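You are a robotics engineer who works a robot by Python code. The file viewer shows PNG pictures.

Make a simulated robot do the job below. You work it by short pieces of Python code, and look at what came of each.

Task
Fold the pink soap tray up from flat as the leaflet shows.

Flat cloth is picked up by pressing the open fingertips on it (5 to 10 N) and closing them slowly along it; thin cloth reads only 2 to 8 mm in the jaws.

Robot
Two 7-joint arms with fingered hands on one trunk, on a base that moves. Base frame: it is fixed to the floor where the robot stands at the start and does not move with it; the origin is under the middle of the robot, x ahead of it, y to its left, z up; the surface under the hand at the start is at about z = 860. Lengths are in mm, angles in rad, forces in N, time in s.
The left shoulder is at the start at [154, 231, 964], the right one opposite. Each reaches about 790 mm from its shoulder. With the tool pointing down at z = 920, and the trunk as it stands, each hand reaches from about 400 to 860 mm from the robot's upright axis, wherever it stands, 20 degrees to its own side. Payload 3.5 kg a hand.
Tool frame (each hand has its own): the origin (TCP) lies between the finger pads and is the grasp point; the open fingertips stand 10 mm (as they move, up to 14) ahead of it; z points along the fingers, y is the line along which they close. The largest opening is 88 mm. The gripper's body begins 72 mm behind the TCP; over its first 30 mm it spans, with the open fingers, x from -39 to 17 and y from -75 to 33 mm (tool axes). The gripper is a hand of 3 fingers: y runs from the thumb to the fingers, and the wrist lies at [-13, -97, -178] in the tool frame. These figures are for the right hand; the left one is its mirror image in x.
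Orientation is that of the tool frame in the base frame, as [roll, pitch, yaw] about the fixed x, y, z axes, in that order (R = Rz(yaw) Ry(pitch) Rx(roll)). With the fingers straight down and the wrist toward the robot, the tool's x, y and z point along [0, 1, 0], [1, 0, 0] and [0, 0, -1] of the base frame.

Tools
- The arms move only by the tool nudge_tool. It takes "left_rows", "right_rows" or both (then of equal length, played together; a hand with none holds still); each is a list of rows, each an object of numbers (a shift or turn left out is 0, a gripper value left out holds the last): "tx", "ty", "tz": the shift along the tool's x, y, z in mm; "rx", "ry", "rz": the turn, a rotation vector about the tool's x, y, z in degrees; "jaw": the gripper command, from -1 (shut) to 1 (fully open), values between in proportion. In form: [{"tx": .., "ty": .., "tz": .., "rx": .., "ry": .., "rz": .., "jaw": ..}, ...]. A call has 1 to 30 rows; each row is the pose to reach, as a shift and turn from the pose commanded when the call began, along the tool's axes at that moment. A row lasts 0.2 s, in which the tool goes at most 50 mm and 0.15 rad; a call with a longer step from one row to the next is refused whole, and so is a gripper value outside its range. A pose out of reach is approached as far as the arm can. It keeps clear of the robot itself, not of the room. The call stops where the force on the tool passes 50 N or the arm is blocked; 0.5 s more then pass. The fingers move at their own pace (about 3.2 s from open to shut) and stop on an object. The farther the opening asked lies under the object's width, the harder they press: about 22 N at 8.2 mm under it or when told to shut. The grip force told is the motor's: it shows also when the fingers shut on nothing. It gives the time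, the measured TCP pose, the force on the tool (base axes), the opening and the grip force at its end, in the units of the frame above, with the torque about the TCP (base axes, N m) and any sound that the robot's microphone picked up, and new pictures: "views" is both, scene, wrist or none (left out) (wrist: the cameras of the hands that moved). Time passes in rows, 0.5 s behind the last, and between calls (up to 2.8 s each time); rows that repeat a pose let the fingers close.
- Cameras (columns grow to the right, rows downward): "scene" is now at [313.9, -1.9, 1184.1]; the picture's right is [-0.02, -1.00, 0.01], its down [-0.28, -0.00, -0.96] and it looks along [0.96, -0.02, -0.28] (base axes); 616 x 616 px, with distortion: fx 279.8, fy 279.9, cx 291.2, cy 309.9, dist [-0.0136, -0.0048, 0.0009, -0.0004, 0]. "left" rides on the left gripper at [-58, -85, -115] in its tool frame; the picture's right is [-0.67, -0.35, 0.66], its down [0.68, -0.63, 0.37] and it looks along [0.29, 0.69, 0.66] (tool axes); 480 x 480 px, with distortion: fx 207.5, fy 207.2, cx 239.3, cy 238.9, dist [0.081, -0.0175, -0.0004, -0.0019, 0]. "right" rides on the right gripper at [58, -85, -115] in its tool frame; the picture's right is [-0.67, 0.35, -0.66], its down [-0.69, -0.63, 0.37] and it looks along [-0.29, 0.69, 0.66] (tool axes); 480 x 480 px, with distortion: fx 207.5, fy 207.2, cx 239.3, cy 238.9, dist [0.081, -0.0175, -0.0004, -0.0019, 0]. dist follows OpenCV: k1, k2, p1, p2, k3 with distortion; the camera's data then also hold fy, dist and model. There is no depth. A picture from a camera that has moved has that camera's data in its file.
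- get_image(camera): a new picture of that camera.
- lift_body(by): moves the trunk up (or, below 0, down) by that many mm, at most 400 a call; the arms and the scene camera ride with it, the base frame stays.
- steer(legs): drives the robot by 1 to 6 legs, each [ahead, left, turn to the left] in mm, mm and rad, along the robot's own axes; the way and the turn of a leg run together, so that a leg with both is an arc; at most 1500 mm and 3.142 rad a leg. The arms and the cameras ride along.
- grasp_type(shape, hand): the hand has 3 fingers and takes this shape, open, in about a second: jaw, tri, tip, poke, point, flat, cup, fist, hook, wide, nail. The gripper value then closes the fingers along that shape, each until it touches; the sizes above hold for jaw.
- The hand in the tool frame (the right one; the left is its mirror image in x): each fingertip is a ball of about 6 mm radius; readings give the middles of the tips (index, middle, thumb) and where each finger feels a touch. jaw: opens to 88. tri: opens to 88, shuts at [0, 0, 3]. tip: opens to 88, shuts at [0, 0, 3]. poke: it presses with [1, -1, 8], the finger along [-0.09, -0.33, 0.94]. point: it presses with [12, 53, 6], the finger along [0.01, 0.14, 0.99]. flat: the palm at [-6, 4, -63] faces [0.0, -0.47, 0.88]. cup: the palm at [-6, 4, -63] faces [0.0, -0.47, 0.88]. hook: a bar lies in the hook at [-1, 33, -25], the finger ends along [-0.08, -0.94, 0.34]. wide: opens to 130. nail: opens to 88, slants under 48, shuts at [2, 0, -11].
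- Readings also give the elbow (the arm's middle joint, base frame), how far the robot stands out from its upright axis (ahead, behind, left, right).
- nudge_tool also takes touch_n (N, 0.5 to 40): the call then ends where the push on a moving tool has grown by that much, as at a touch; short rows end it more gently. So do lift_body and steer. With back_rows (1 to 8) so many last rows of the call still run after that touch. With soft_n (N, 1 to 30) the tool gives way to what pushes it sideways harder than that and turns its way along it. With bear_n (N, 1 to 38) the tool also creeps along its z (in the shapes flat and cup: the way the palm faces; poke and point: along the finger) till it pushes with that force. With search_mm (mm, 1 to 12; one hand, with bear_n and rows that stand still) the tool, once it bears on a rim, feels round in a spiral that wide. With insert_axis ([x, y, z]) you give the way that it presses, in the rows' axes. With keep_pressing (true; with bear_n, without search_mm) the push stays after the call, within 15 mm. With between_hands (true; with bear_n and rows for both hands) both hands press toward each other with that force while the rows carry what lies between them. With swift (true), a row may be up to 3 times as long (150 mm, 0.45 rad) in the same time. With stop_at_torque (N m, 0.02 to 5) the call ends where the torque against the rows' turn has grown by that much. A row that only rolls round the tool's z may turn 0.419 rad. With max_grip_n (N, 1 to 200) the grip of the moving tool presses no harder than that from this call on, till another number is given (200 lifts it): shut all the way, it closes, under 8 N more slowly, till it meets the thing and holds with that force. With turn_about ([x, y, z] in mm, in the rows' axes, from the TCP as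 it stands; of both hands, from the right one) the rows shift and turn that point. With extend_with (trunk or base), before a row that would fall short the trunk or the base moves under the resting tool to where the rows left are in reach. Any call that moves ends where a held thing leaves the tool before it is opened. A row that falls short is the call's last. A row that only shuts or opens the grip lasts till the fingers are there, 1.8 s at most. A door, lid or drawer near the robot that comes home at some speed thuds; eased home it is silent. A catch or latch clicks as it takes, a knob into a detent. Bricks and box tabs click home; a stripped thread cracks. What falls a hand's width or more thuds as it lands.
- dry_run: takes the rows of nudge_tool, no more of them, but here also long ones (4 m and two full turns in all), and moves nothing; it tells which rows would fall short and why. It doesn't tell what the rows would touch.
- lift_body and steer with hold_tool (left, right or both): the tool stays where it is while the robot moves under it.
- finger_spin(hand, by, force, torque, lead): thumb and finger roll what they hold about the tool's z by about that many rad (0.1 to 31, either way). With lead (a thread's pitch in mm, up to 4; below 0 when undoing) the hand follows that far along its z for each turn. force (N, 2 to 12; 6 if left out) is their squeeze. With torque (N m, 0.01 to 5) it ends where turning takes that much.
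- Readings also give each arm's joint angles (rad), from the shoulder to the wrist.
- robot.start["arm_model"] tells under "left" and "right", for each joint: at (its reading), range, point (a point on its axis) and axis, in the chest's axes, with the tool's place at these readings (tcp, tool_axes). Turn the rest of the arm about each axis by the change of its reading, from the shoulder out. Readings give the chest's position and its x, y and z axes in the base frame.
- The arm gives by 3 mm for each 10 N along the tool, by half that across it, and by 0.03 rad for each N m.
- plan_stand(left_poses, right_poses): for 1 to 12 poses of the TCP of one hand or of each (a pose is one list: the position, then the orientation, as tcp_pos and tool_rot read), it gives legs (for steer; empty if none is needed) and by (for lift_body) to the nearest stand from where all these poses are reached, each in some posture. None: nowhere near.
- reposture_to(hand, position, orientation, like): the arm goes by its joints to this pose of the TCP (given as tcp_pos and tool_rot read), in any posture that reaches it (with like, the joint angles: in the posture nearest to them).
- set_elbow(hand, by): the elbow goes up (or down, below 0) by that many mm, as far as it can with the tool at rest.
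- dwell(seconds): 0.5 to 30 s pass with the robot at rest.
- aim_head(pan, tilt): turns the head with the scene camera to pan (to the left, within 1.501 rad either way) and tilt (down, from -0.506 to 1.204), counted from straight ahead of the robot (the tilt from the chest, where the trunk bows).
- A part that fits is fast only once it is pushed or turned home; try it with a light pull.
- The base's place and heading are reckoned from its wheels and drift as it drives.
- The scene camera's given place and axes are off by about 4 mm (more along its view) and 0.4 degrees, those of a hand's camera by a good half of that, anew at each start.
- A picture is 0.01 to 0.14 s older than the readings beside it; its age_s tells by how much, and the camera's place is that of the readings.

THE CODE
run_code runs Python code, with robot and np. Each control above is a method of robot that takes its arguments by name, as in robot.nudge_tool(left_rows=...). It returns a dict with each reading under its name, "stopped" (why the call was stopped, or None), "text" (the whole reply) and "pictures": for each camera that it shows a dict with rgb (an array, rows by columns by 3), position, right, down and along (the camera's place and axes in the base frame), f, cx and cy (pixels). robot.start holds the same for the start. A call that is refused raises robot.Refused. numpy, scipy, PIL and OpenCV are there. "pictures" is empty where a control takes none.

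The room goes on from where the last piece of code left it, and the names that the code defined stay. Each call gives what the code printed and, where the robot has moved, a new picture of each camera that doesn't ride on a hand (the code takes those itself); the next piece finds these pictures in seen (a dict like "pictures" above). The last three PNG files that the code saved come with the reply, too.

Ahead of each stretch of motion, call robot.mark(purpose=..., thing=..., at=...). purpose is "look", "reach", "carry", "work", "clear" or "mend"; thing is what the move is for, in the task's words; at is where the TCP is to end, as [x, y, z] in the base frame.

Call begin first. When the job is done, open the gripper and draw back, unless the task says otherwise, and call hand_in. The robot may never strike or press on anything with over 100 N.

Request:
begin()

```text
The code runs in /workdir/runs/start0.
t: 0.0
left_tcp_pos: [509.6, 268.5, 1090.1]
left_tool_rot: [-3.139, 0.0, 1.571]
left_force: [0.3, 1.0, -0.1]
left_torque: [0.01, -0.01, 0.04]
left_grip_width: 87.8
left_grasp_force: 0.0
left_shape: jaw
left_fingertips: [[-5.4, 48.5, 2.7], [9.6, 49.6, 3.0], [-0.2, -50.2, 1.0]]
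left_joint angles: [2.26, 1.541, -0.866, 1.847, 2.532, -2.34, 1.728]
left_elbow: [295.4, 470.2, 1084.9]
right_tcp_pos: [514.1, -246.5, 1118.9]
right_tool_rot: [-3.141, 0.0, 1.571]
right_force: [1.0, 0.4, -0.5]
right_torque: [-0.02, -0.03, 0.03]
right_grip_width: 87.4
right_grasp_force: 0.1
right_shape: jaw
right_fingertips: [[5.1, 49.5, 2.5], [-9.1, 50.2, 2.9], [-0.3, -50.4, 1.3]]
right_joint angles: [2.815, 1.51, -1.515, 1.754, -2.058, 2.08, -3.011]
right_elbow: [267.4, -449.4, 1140.8]
trunk travel left (down, up): [-57.0, 397.0]
robot x, y, heading: [1.3, -0.8, -0.002]
stands out: [577.0, 246.0, 540.0, 519.0]
chest position: [95.2, -0.4, 956.5]
chest axes: [[0.9142, 0.0, -0.4054], [0.0, 1.0, -0.0001], [0.4054, 0.0001, 0.9142]]
head pan, tilt: [-0.023, -0.129]
at 0 s; pictures: scene
```

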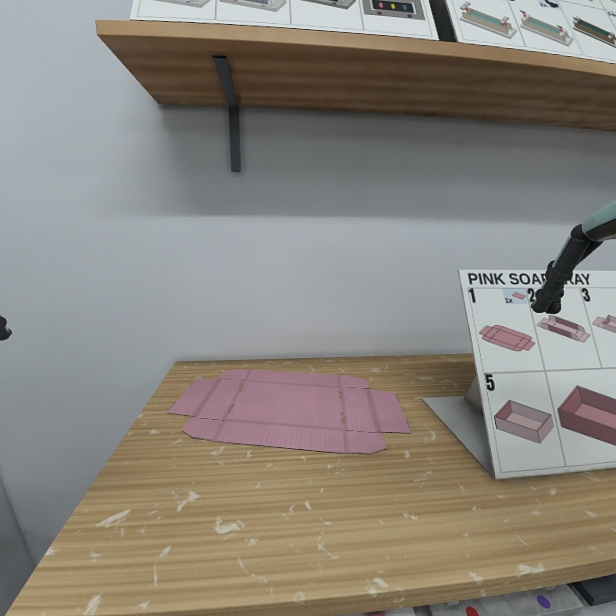

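```python
from PIL import Image
import cv2, json
print(robot.start.keys())
print(robot.start['arm_model'])
robot.mark(purpose="look", thing="leaflet", at=[514.1,-246.5,1118.9])
r=robot.aim_head(pan=-0.7, tilt=0.05)
print(r['text'])
p=r['pictures']['scene']
print({k:v for k,v in p.items() if k!='rgb'})
Image.fromarray(p['rgb']).resize((1232,1232),Image.LANCZOS).save('a.png')
```

```text
dict_keys(['stopped', 'text', 't', 'left_tcp_pos', 'left_tool_rot', 'left_force', 'left_torque', 'left_grip_width', 'left_grasp_force', 'left_shape', 'left_fingertips', 'left_joint angles', 'left_elbow', 'right_tcp_pos', 'right_tool_rot', 'right_force', 'right_torque', 'right_grip_width', 'right_grasp_force', 'right_shape', 'right_fingertips', 'right_joint angles', 'right_elbow', 'trunk travel left (down, up)', 'robot x, y, heading', 'stands out', 'chest position', 'chest axes', 'head pan, tilt', 'pictures', 'arm_model'])
{'left': {'at': [2.2609, 1.5406, -0.86603, 1.84656, 2.53335, -2.33961, 1.7277], 'range': [[-1.15192, 2.96706], [-0.40143, 2.56563], [-2.56563, 2.56563], [0.03491, 2.51327], [-2.86234, 2.86234], [-2.86234, 2.86234], [-3.00197, 3.00197]], 'point': [[35.3, 172.9, -0.1], [50.5, 230.7, 31.1], [72.9, 306.8, 74.3], [129.1, 469.4, 199.4], [143.2, 422.1, 281.6], [156.2, 280.4, 414.0], [204.3, 280.4, 387.4]], 'axis': [[0.0014, -0.9553, -0.2956], [-0.6401, -0.228, 0.7337], [-0.2478, -0.8427, -0.478], [0.9587, -0.1423, -0.2461], [-0.0666, 0.7291, -0.6812], [-0.8514, 0.1345, -0.507], [-0.8754, -0.0003, 0.4834]], 'slides': [False, False, False, False, False, False, False], 'tcp': [317.2, 267.7, 291.3], 'tool_axes': [[-0.0006, 1.0, -0.0005], [0.9129, 0.0008, 0.4082], [0.4082, -0.0002, -0.9129]]}, 'right': {'at': [2.81557, 1.51041, -1.51582, 1.75353, -2.05809, 2.08113, -3.01034], 'range':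 [[-1.15192, 2.96706], [-0.40143, 2.56563], [-2.56563, 2.56563], [0.03491, 2.51327], [-2.86234, 2.86234], [-2.86234, 2.86234], [-3.00197, 3.00197]], 'point': [[35.3, -173.1, -0.1], [41.5, -229.0, 36.9], [51.5, -300.9, 90.8], [81.7, -451.1, 238.4], [106.2, -403.0, 317.7], [148.9, -259.7, 441.8], [197.0, -259.7, 415.3]], 'axis': [[-0.0013, -0.9554, 0.2954], [0.9488, -0.0946, -0.3015], [0.1102, -0.7953, 0.5961], [-0.9636, 0.0615, 0.2601], [0.2194, 0.7376, 0.6386], [0.3837, 0.8585, -0.3403], [0.8758, -0.0001, -0.4827]], 'slides': [False, False, False, False, False, False, False], 'tcp': [310.0, -247.0, 319.2], 'tool_axes': [[0.0004, 1.0, 0.0005], [0.9126, -0.0006, 0.4089], [0.4089, 0.0003, -0.9126]]}}
t: 1.4
left_tcp_pos: [509.8, 268.6, 1089.7]
left_tool_rot: [-3.139, 0.0, 1.571]
left_force: [-0.2, -0.4, 0.0]
left_torque: [-0.02, 0.0, -0.03]
left_grip_width: 87.8
left_grasp_force: 0.0
left_shape: jaw
left_fingertips: [[-5.4, 48.5, 2.7], [9.6, 49.6, 3.0], [-0.2, -50.2, 1.0]]
left_joint angles: [2.26, 1.541, -0.866, 1.847, 2.532, -2.339, 1.726]
left_elbow: [295.6, 469.6, 1087.8]
right_tcp_pos: [514.4, -246.8, 1118.8]
right_tool_rot: [-3.139, 0.0, 1.571]
right_force: [-0.3, 0.1, 0.6]
right_torque: [0.0, 0.0, 0.0]
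right_grip_width: 87.8
right_grasp_force: 0.0
right_shape: jaw
right_fingertips: [[5.1, 49.5, 2.5], [-9.1, 50.2, 2.9], [-0.3, -50.4, 1.3]]
right_joint angles: [2.815, 1.51, -1.517, 1.752, -2.058, 2.082, -3.012]
right_elbow: [267.4, -449.4, 1140.8]
trunk travel left (down, up): [-57.0, 397.0]
robot x, y, heading: [1.3, -0.8, -0.002]
stands out: [578.0, 246.0, 540.0, 519.0]
chest position: [95.2, -0.4, 956.5]
chest axes: [[0.9141, 0.0, -0.4054], [0.0, 1.0, -0.0001], [0.4054, 0.0001, 0.9141]]
head pan, tilt: [-0.7, 0.052]
{'position': array([ 292.2,  -59.4, 1175.8]), 'right': array([-0.5887, -0.765 ,  0.2611]), 'down': array([-0.4409,  0.0331, -0.8969]), 'along': array([ 0.6775, -0.6432, -0.3568]), 'f': 279.8, 'cx': 291.2, 'cy': 309.9, 'fy': 279.9, 'dist': array([-0.0136, -0.0048,  0.0009, -0.0004,  0.    ]), 'model': 'radial', 'age_s': 0.029}
at 1 s; pictures: scene, a.png
```

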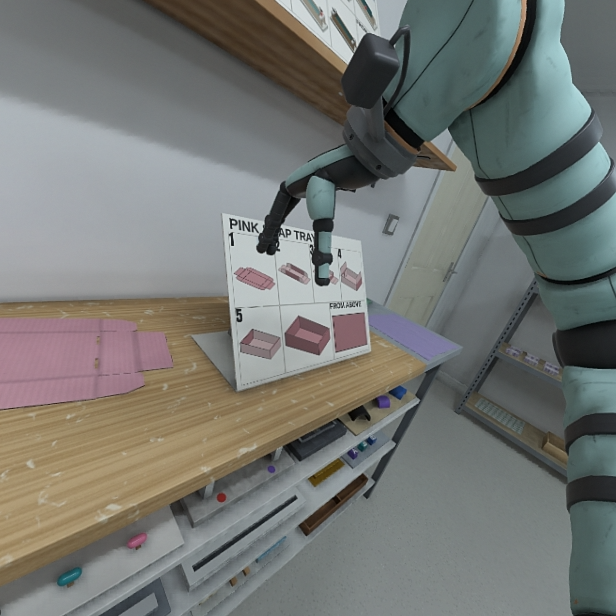

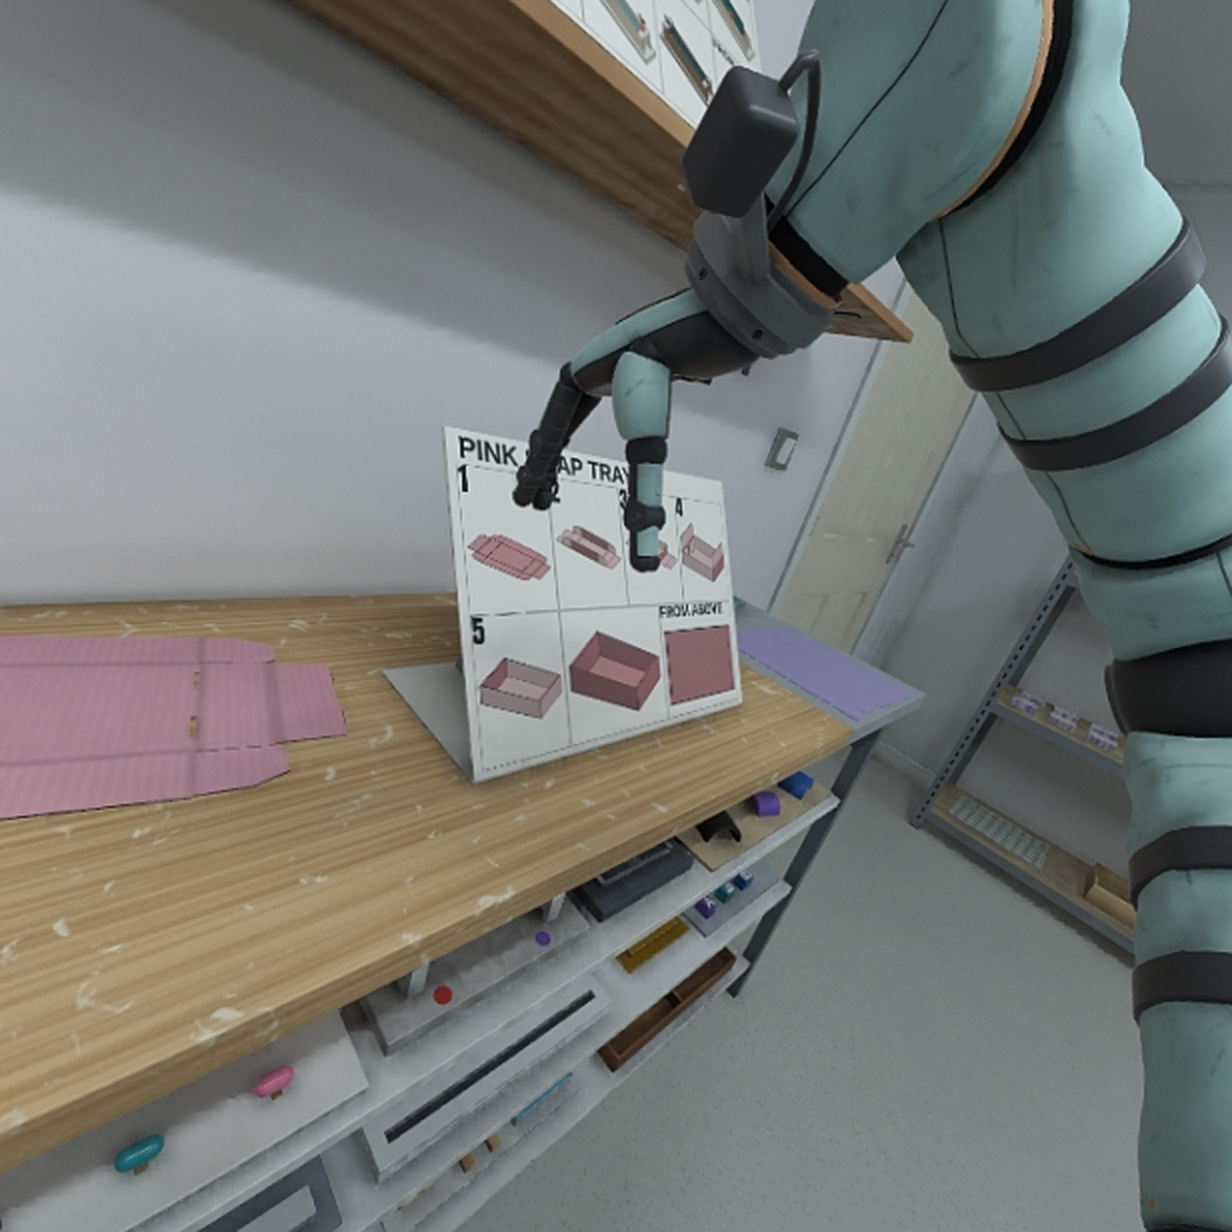

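```python
def grab(c):
    r=robot.get_image(camera=c); return r['pictures'][c]
pl=grab('left'); pr=grab('right')
Image.fromarray(np.hstack([pl['rgb'],pr['rgb']])).resize((1920,960),Image.LANCZOS).save('a.png')
ims=[grab('scene')['rgb'].astype(float) for i in range(6)]
m=np.mean(ims,0).astype(np.uint8)
Image.fromarray(m[200:400,200:400]).resize((1200,1200),Image.BICUBIC).save('b.png')
p0=robot.start['pictures']['scene']
Image.fromarray(p0['rgb'][260:490,150:616]).resize((466*3,690),Image.BICUBIC).save('c.png')
```

```text
at 1 s; pictures: a.png, b.png, c.png
```

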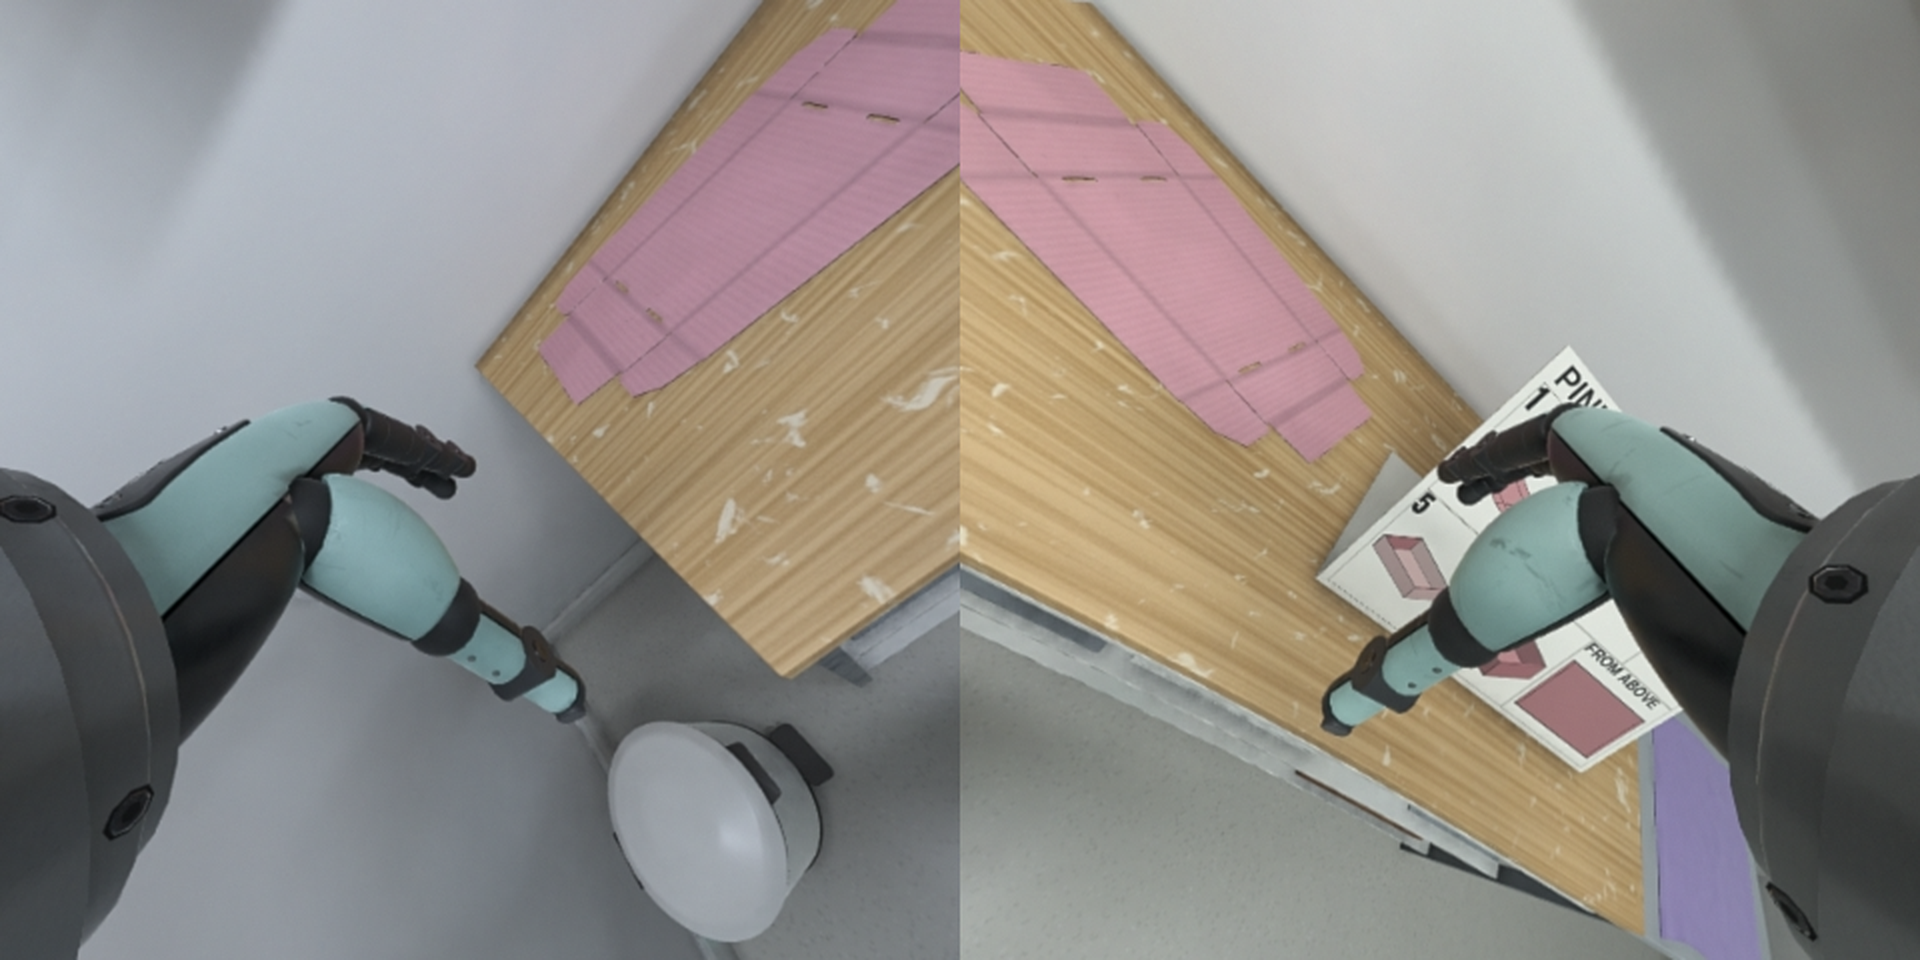

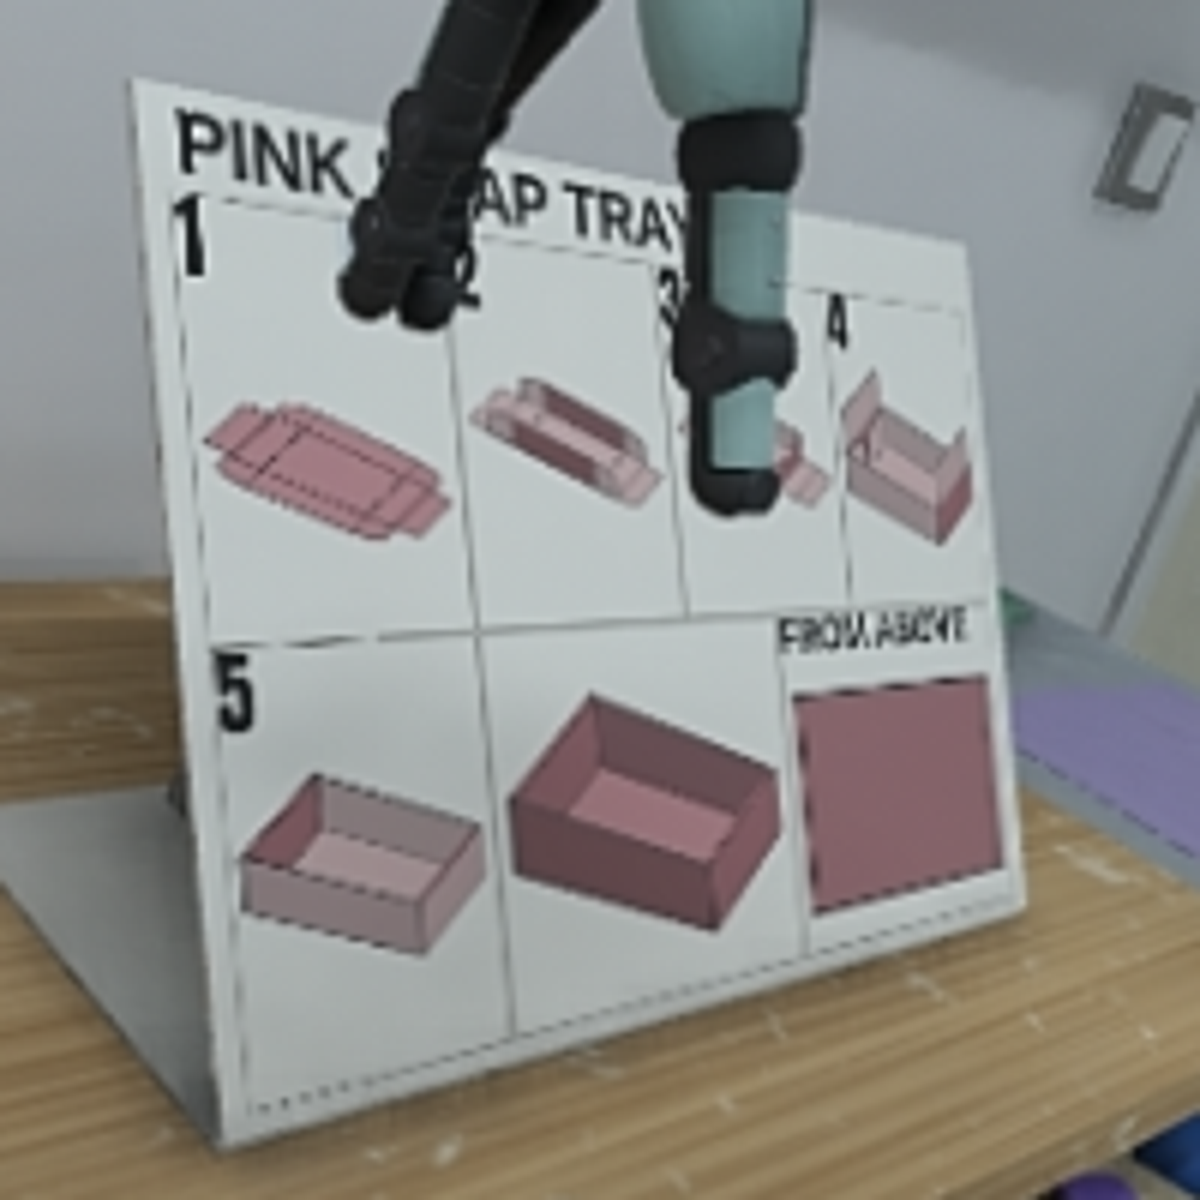

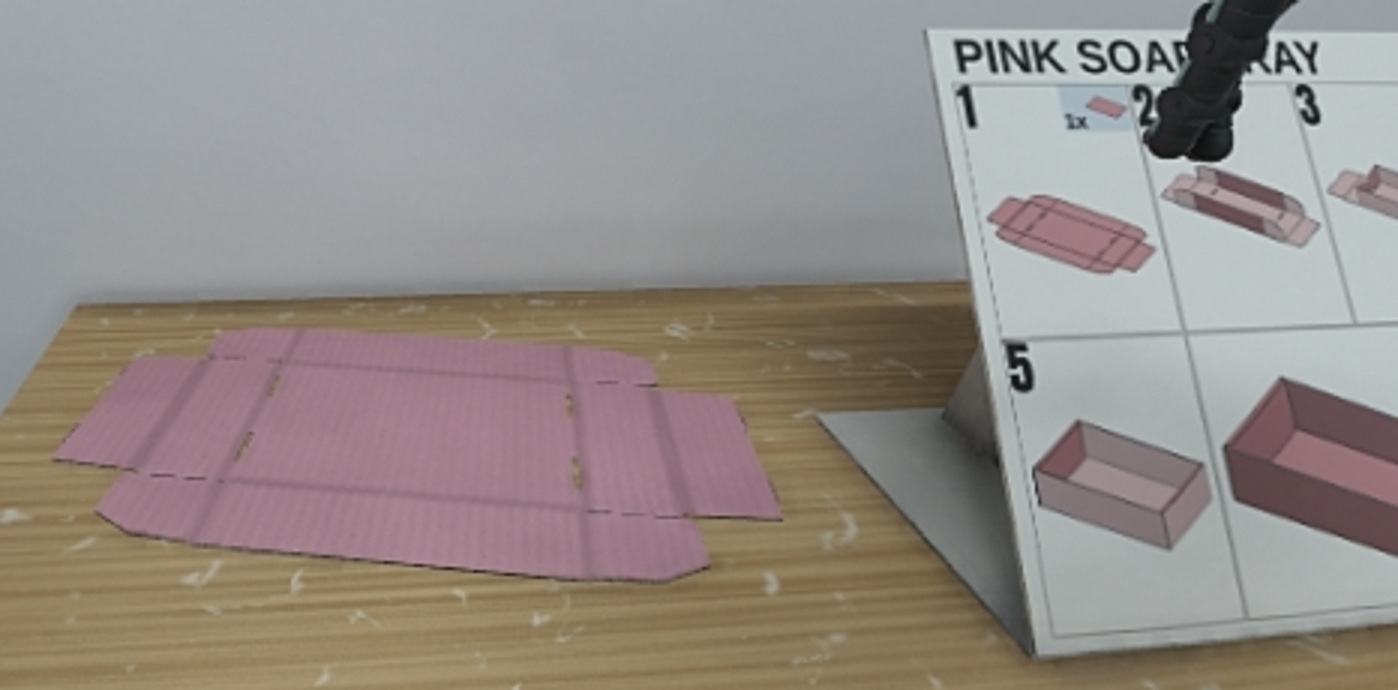

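```python
def camK(p):
    return np.array([[p['f'],0,p['cx']],[0,p.get('fy',p['f']),p['cy']],[0,0,1.]]), np.array(p.get('dist',np.zeros(5)),float)
def camR(p):
    R=np.array([p['right'],p['down'],p['along']],float)
    u,s,vt=np.linalg.svd(R); return u@vt
def proj(p,X):
    X=np.asarray(X,float).reshape(-1,3)
    K,d=camK(p); R=camR(p)
    Xc=(X-np.array(p['position']))@R.T
    x=Xc[:,0]/Xc[:,2]; y=Xc[:,1]/Xc[:,2]
    r2=x*x+y*y; k=1+d[0]*r2+d[1]*r2*r2+d[4]*r2**3
    xd=x*k+2*d[2]*x*y+d[3]*(r2+2*x*x); yd=y*k+d[2]*(r2+2*y*y)+2*d[3]*x*y
    uv=np.stack([K[0,0]*xd+K[0,2],K[1,1]*yd+K[1,2]],1)
    uv[(Xc[:,2]<=1)|(r2>3.5)]=-1e4
    return uv
def ray(p,uv):
    K,d=camK(p)
    n=cv2.undistortPointsIter(np.array(uv,float).reshape(-1,1,2),K,d,None,None,(3,100,1e-9)).reshape(-1,2)
    v=np.c_[n,np.ones(len(n))]@camR(p)
    return v/np.linalg.norm(v,axis=1,keepdims=True)
def onz(p,uv,z):
    v=ray(p,uv); o=np.array(p['position'],float)
    return o+v*((z-o[2])/v[:,2])[:,None]
def tri(obs):
    A=np.zeros((3,3));b=np.zeros(3);L=[]
    for p,uv in obs:
        v=ray(p,uv)[0];o=np.array(p['position'],float);M=np.eye(3)-np.outer(v,v);A+=M;b+=M@o;L.append((M,o))
    X=np.linalg.solve(A,b)
    return X,[round(float(np.linalg.norm(M@(X-o))),1) for M,o in L]
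def ortho(p,z,x0=550,x1=950,y0=-300,y1=330,s=2,img=None):
    xs=np.arange(x1,x0,-1/s); ys=np.arange(y1,y0,-1/s)
    X,Y=np.meshgrid(xs,ys,indexing='ij')
    uv=proj(p,np.c_[X.ravel(),Y.ravel(),np.full(X.size,z)]).astype(np.float32)
    return cv2.remap(p['rgb'] if img is None else img,uv[:,0].reshape(X.shape),uv[:,1].reshape(X.shape),cv2.INTER_CUBIC)
# slots
for a,b,c in [((883/2,118/2),((1250-960)/2,367/2),(150+577/3,260+474/3)),((815/2,105/2),((1297-960)/2,348/2),(150+570/3,260+406/3)),((654/2,316/2),((1079-960)/2,179/2),(150+244/3,260+446/3)),((621/2,287/2),((1153-960)/2,179/2),(150+275/3,260+384/3))]:
    print(tri([(pl,np.array(a)-.25),(pr,np.array(b)-.25),(p0,np.array(c)-.33)]))
Image.fromarray(ortho(p0,860)).save('a.png')
Image.fromarray(ortho(pl,860)).save('b.png')
Image.fromarray(ortho(pr,860)).save('c.png')
```

```text
(array([ 739.08161183, -104.20571768,  856.48176828]), [1.4, 1.2, 1.4])
(array([ 809.93743962, -113.97100572,  855.61120146]), [1.6, 2.1, 1.0])
(array([765.91048228,  98.97914156, 856.10879708]), [1.4, 2.5, 1.4])
(array([836.14964814,  89.90433609, 856.04376637]), [1.4, 2.7, 1.6])
at 1 s; pictures: a.png, b.png, c.png
```

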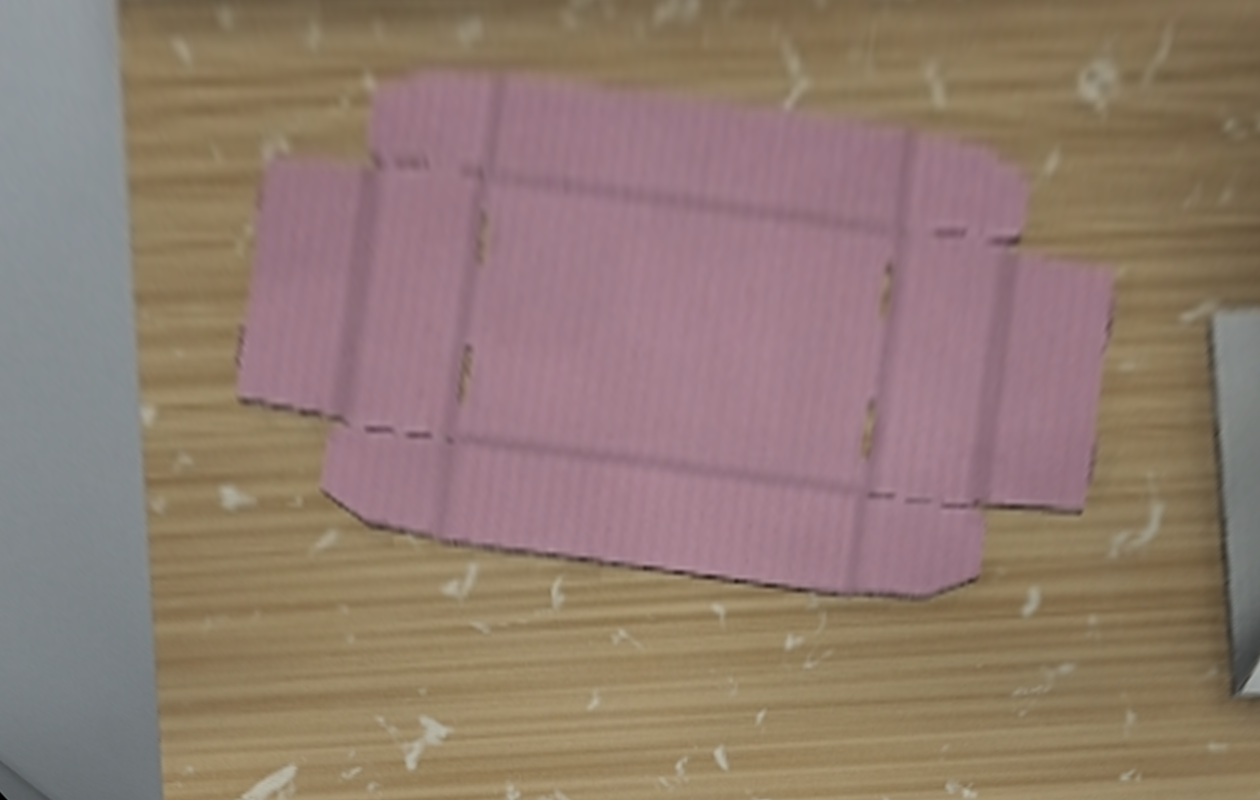

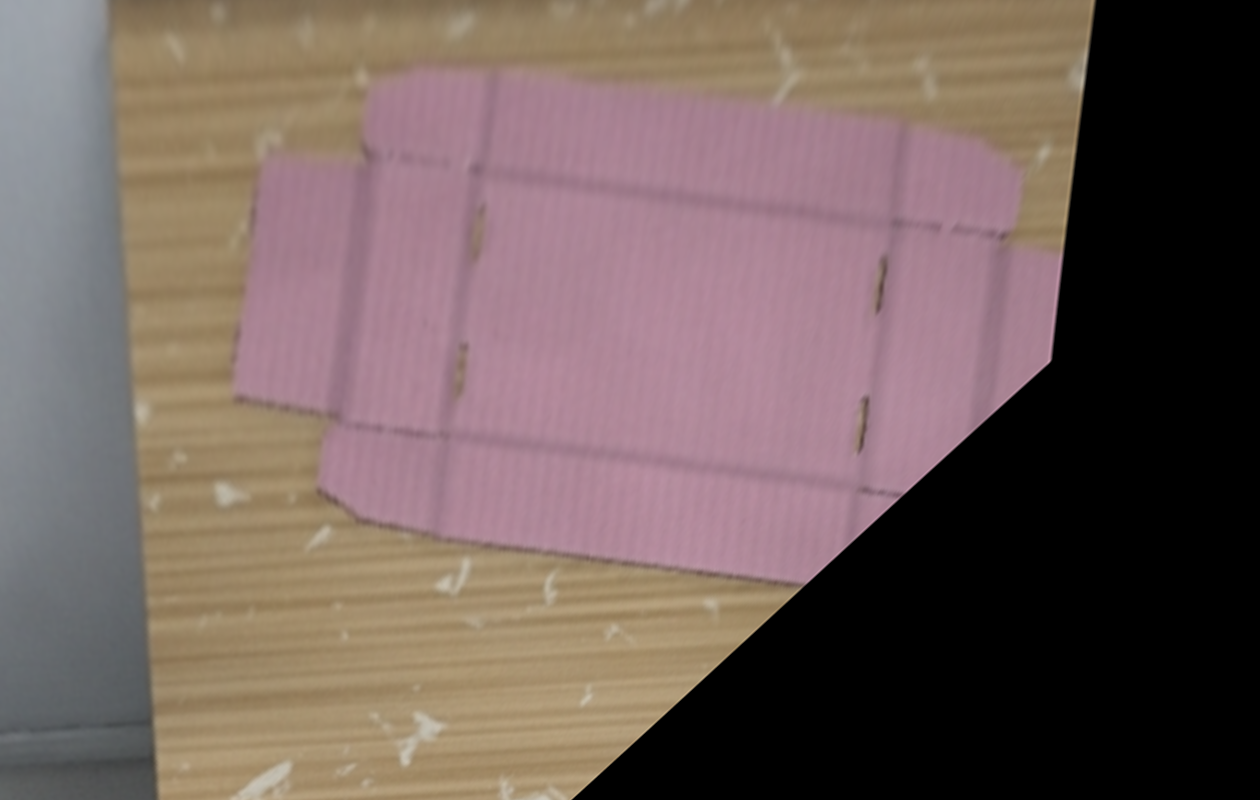

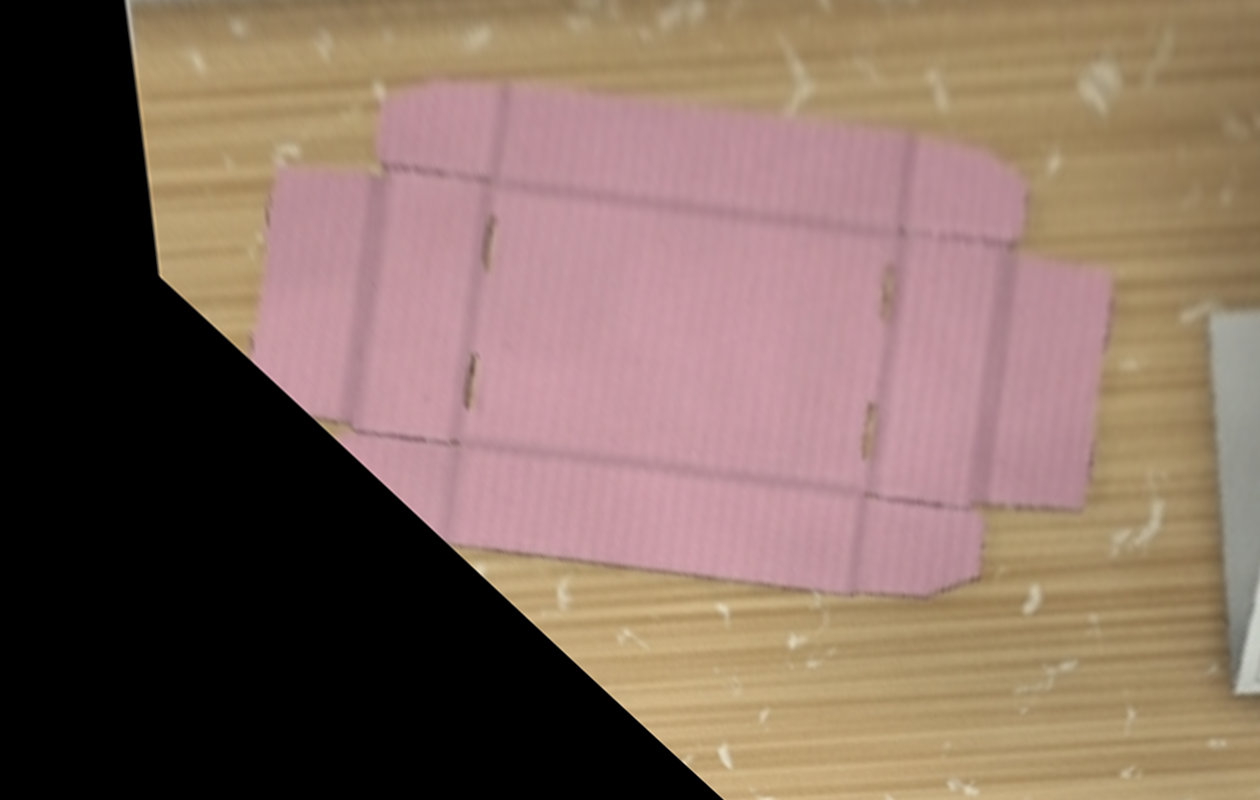

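```python
p1=p
print('table front',onz(p0,[(300,612),(600,560)],855).round(), onz(pl,[(785/2,675/2),(475/2,365/2)],855).round())
print('table back',onz(p0,[(175,361),(470,354)],855).round())
print('stand base',onz(p0,[(422,398),(495,479)],855).round())
print('leaflet top-left',tri([(p0,(458.5,269.5)),(pr,((1568-960)/2,346/2)),(p1,(221.7,213))]))
# wall plane
A=onz(p0,[(175,361),(470,354)],855); n=np.cross(A[1]-A[0],[0,0,1]); n/=np.linalg.norm(n)
def onplane(p,uv,P,n):
    v=ray(p,uv);o=np.array(p['position'],float); return o+v*(((P-o)@n)/(v@n))[:,None]
sb=onplane(p0,[(160,104),(610,130)],A[0],n); print('shelf back',sb.round())
print('shelf front',onz(p0,[(99,35),(612,78)],sb[0,2]).round())
for h in 'lr':
    ims=[grab('left' if h=='l' else 'right')['rgb'].astype(float) for i in range(6)]
    m=np.mean(ims,0).astype(np.uint8)
    if h=='l':
        ml=m; Image.fromarray(m[0:260,200:480]).resize((1400,1300),Image.BICUBIC).save('a.png')
    else:
        mr=m; Image.fromarray(m[0:260,0:280]).resize((1400,1300),Image.BICUBIC).save('b.png')
print([m for m in dir(robot) if not m.startswith('_')])
```

```text
table front [[ 472.  -16.  855.]
 [ 500. -336.  855.]] [[465. 244. 855.]
 [962. 276. 855.]]
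table back [[ 965.  277.  855.]
 [1004. -513.  855.]]
stand base [[ 800. -281.  855.]
 [ 607. -293.  855.]]
leaflet top-left (array([ 745.69460971, -275.30503649, 1123.81448978]), [0.3, 0.9, 0.9])
shelf back [[ 966.  249. 1421.]
 [1016. -760. 1418.]]
shelf front [[ 750.  236. 1421.]
 [ 802. -513. 1421.]]
['Refused', 'start']
at 1 s; pictures: a.png, b.png
```

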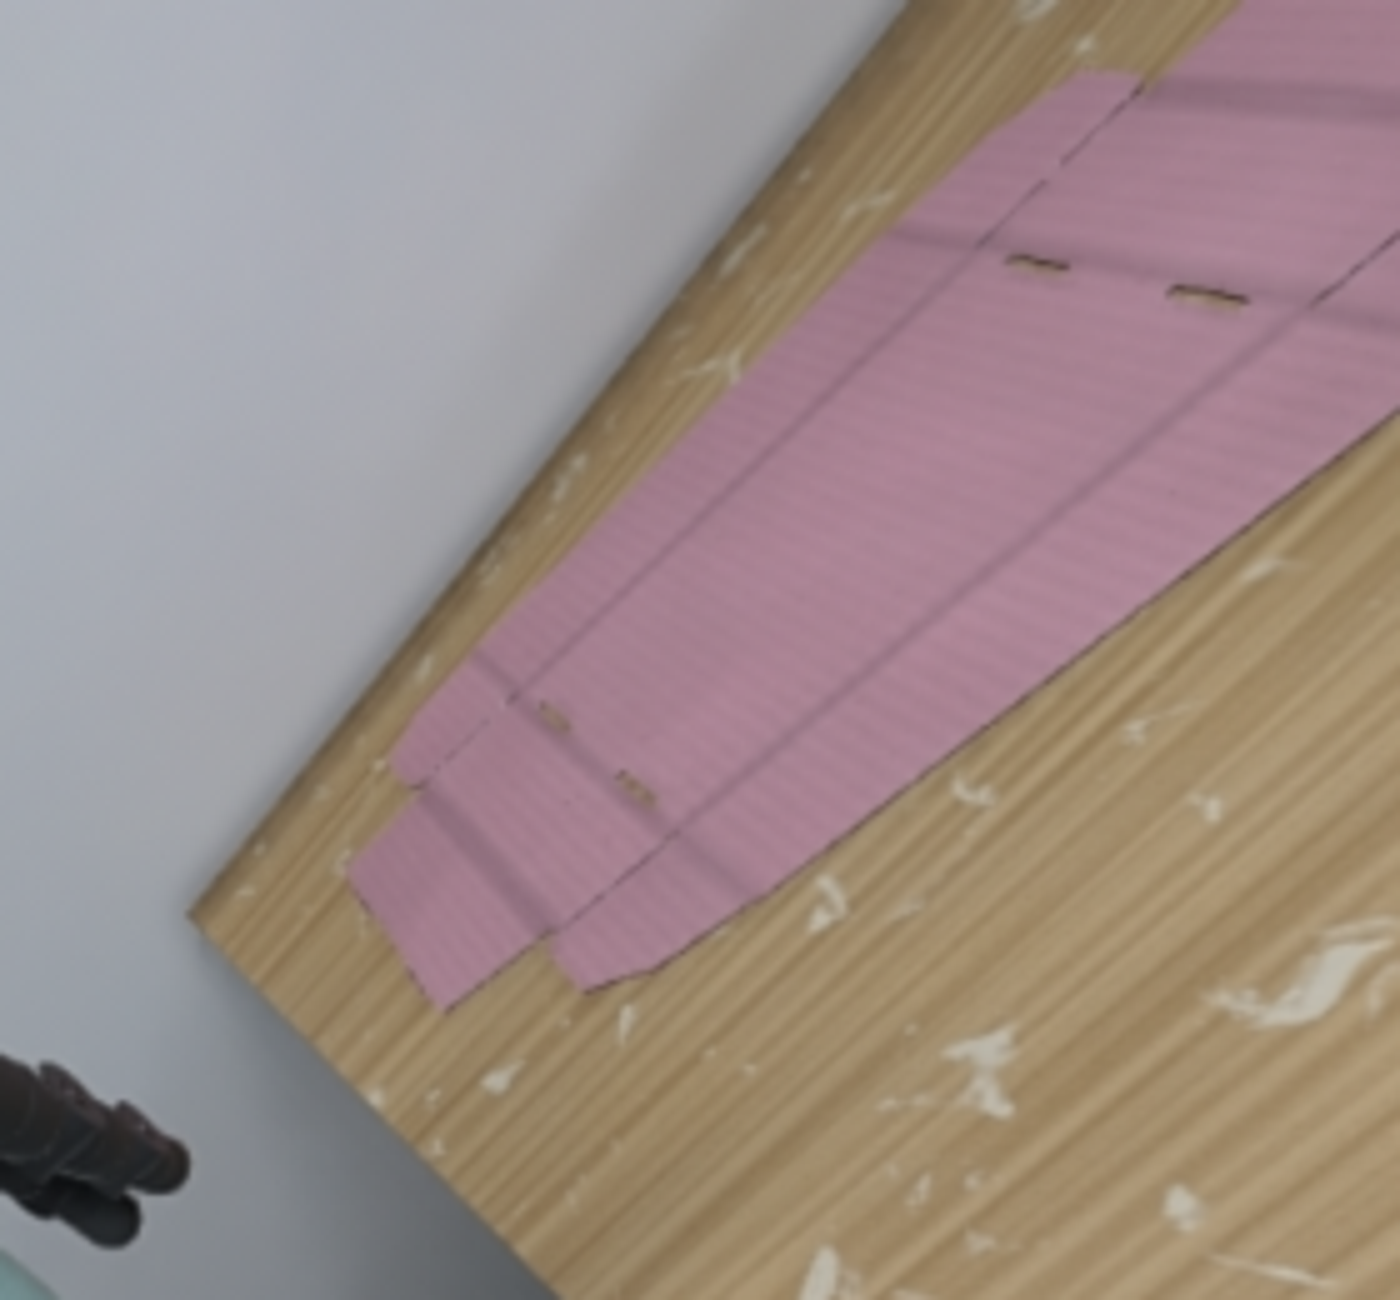

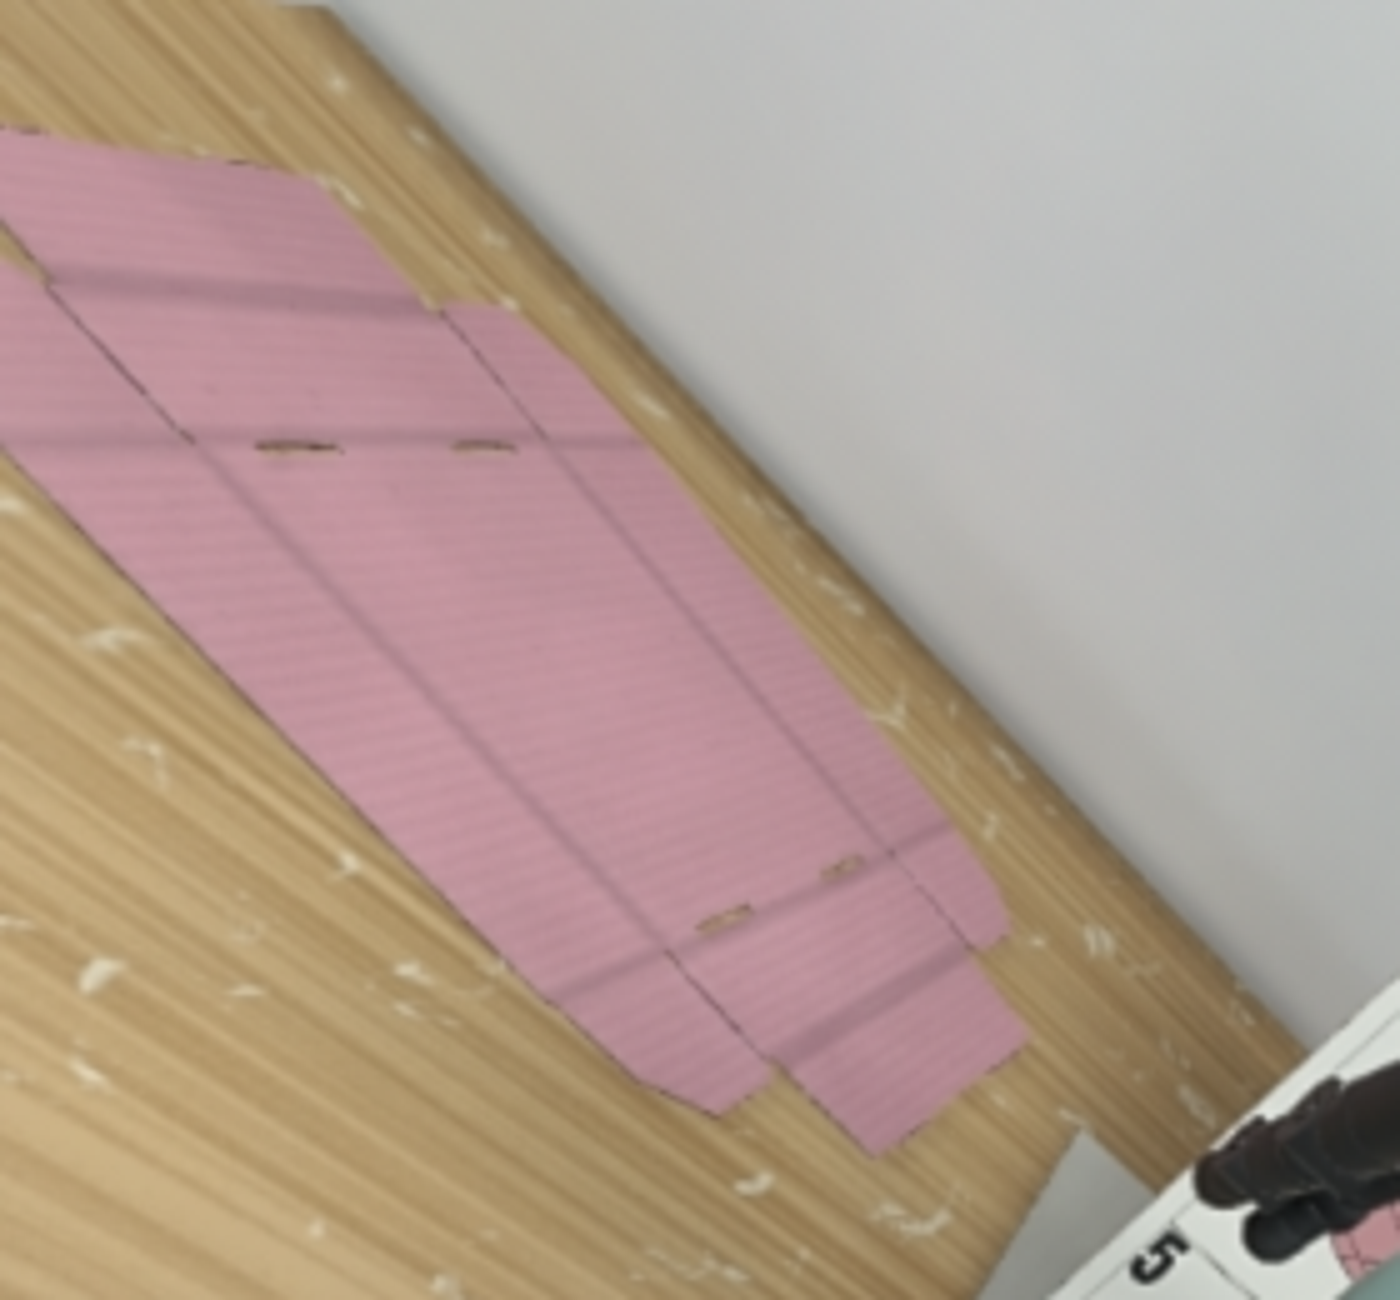

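```python
def avg(c,n=8):
    ps=[grab(c) for i in range(n)]
    q=dict(ps[-1]); q['rgb']=np.clip(np.mean([x['rgb'].astype(float) for x in ps],0)+.5,0,255).astype(np.uint8); return q
def crop(p,c,h,s,g=1.0):
    M=np.array([[1/s,0,c[0]-h],[0,1/s,c[1]-h]])
    im=cv2.warpAffine(p['rgb'],M,(int(2*h*s),int(2*h*s)),flags=cv2.INTER_CUBIC|cv2.WARP_INVERSE_MAP)
    return (255*(im/255.)**g).astype(np.uint8)
ps=avg('scene');pr=avg('right');pl=avg('left')
a=np.hstack([crop(pr,(670,355),25,10,.6),crop(pr,(252-480+480,0),25,10,.6)]) if False else None
row1=np.hstack([crop(pr,(192,353),25,10,.6),crop(pr,(255,238),25,10,.6),crop(ps,(322,270),25,10,.6)])
row2=np.hstack([crop(pl,(280,347),25,10,.6),crop(pl,(222,235),25,10,.6),crop(ps,(268,240),25,10,.6)])
Image.fromarray(np.vstack([row1,row2])).save('a.png')
```

```text
at 1 s; pictures: a.png
```

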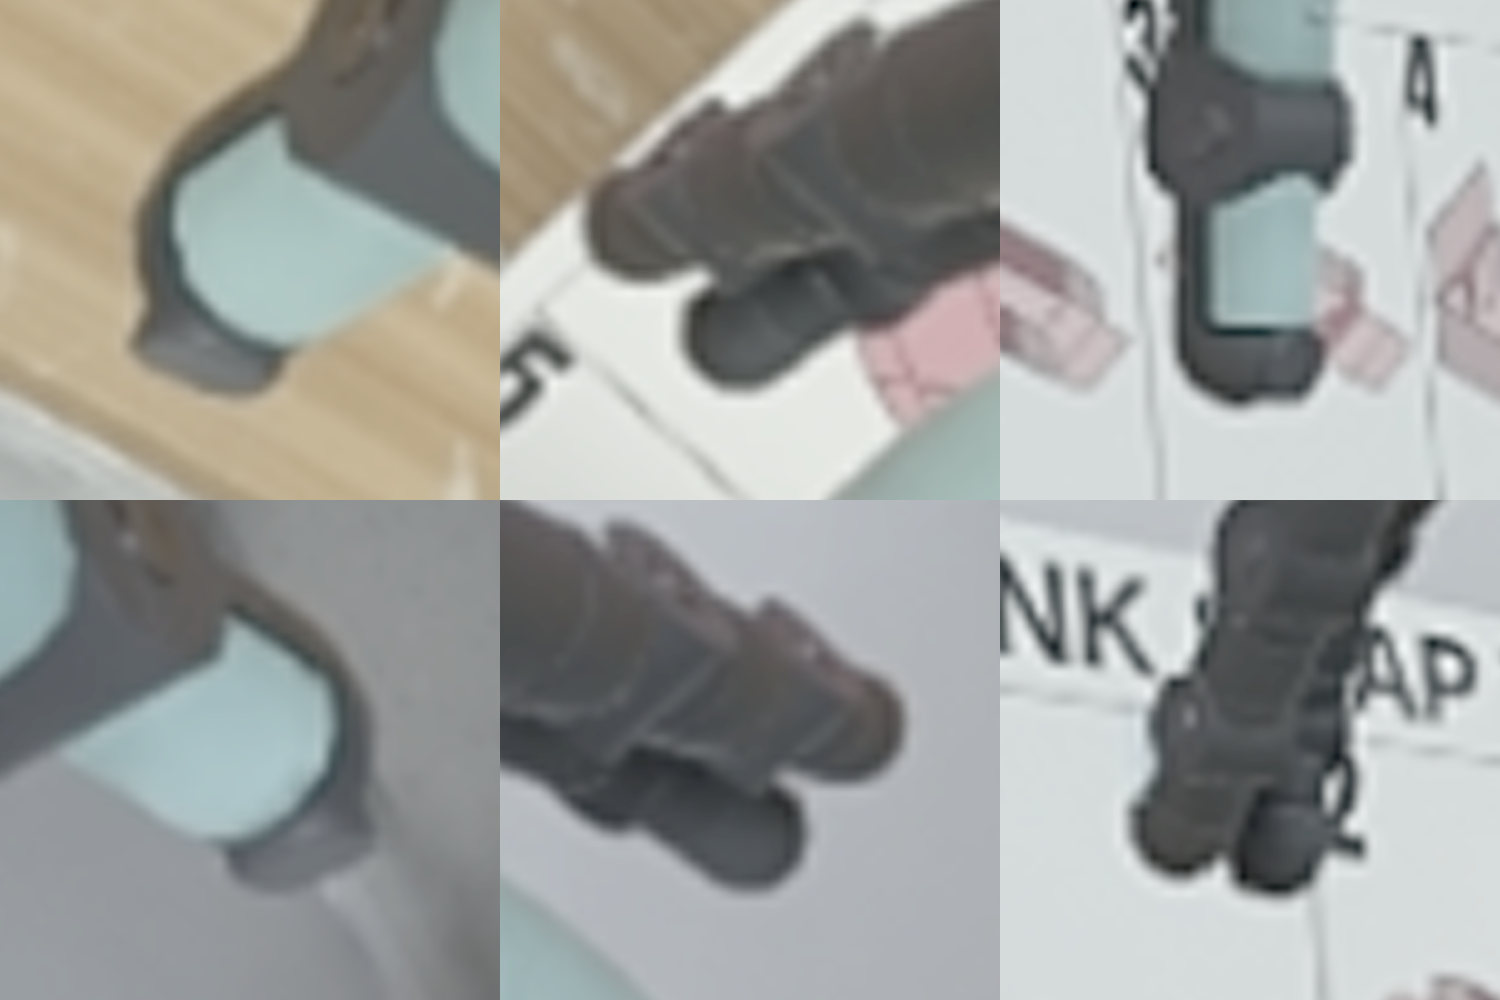

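```python
from scipy.spatial.transform import Rotation as Rot, Slerp
from scipy.optimize import least_squares
from scipy.interpolate import PchipInterpolator
D=np.pi/180
R0=np.array([[0,1,0],[1,0,0],[0,0,-1.]]).T
def Rz(a): return Rot.from_euler('z',a*D).as_matrix()
def ori(psi,al=0,be=0): return Rz(psi)@R0@Rot.from_euler('y',be*D).as_matrix()@Rot.from_euler('x',al*D).as_matrix()
S={'r':r}
def meas(h,r=None):
    r=r or S['r']; return np.array(r[h+'_tcp_pos'],float),Rot.from_euler('xyz',r[h+'_tool_rot']).as_matrix()
def tips(h,r=None):
    r=r or S['r']; P,R=meas(h,r); return P+np.array(r[h+'_fingertips'])@R.T
AM=robot.start['arm_model']
def fk(h,q,r=None):
    r=r or S['r']; m=AM[h]; R=np.eye(3); t=np.zeros(3); pts=[]
    for i in range(7):
        p=np.array(m['point'][i]); a=np.array(m['axis'][i]); pts.append(R@p+t)
        Ri=Rot.from_rotvec(a/np.linalg.norm(a)*(q[i]-m['at'][i])).as_matrix()
        t=R@(p-Ri@p)+t; R=R@Ri
    C=np.array(r['chest axes']).T; c=np.array(r['chest position'])
    return c+C@(R@np.array(m['tcp'])+t), C@R@np.array(m['tool_axes']).T, np.array(pts)@C.T+c
def row(c,P,R,jaw=None):
    d=c[1].T@(np.array(P)-c[0]); w=Rot.from_matrix(c[1].T@R).as_rotvec()/D
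    o=dict(zip(['tx','ty','tz','rx','ry','rz'],[round(float(x),3) for x in np.r_[d,w]]))
    if jaw is not None: o['jaw']=float(jaw)
    return o
CMD={h:meas(h) for h in ('left','right')}
print(fk('right',r['right_joint angles']))
def dry(left=None,right=None):
    kw={}
    if left: kw['left_rows']=[row(CMD['left'],*x) for x in left]
    if right: kw['right_rows']=[row(CMD['right'],*x) for x in right]
    try:
        o=robot.dry_run(**kw); print(o['text']); return o
    except robot.Refused as e: print('refused',e)
o=dry(right=[([729,-55,900],ori(0)),([729,-55,866],ori(0)),([575,25,866],ori(7.5)),([520,20,866],ori(0,-15)),([600,20,930],ori(0,-15)),([730,20,866],ori(0,15)),([640,20,930],ori(0,15)),([625,-120,866],ori(90,-15)),([625,30,960],ori(90,-15))])
print(o.keys())
o=dry(left=[([625,180,900],ori(-90)),([625,180,866],ori(-90)),([625,280,866],ori(-90,-15)),([625,150,960],ori(-90,-15)),([710,230,900],ori(-90))])
```

```text
(array([ 508.24269928, -247.67803934, 1122.26587607]), array([[ 1.04314812e-03,  9.99981344e-01,  1.56676240e-03],
       [ 9.99999694e-01, -1.03291218e-03, -1.60115624e-04],
       [-1.74385681e-04,  1.56712288e-03, -9.99981777e-01]]), array([[ 127.42719   , -173.50001   ,  942.11528   ],
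       [ 148.10283683, -229.39738258,  973.42161102],
       [ 179.12965711, -301.27150845, 1018.65351154],
       [ 266.68803905, -451.40285348, 1141.330174  ],
       [ 321.38993375, -403.39890822, 1203.82288173],
       [ 411.0749394 , -260.25429254, 1299.86854724],
       [ 444.20199088, -260.28879562, 1256.07083114]]))
right hand would fall short: row 8, 9 (row 8: joint 7 at its end (1 is at the shoulder); short by 88.0 mm and 0.925 rad; another posture of the arm reaches the last pose; with extend_with the robot looks for a place from which the rows are in reach)
right fingertips at the last pose, as now bent (base frame): [[619.0, 78.0, 973.0], [633.0, 79.0, 972.0], [624.0, -18.0, 948.0]]
dict_keys(['stopped', 'text', 'right hand would fall short', 'right fingertips at the last pose, as now bent (base frame)', 'pictures'])
every row is in reach
left fingertips at the last pose, as now bent (base frame): [[703.0, 180.0, 901.0], [717.0, 179.0, 900.0], [708.0, 279.0, 902.0]]
at 1 s; pictures: scene
```

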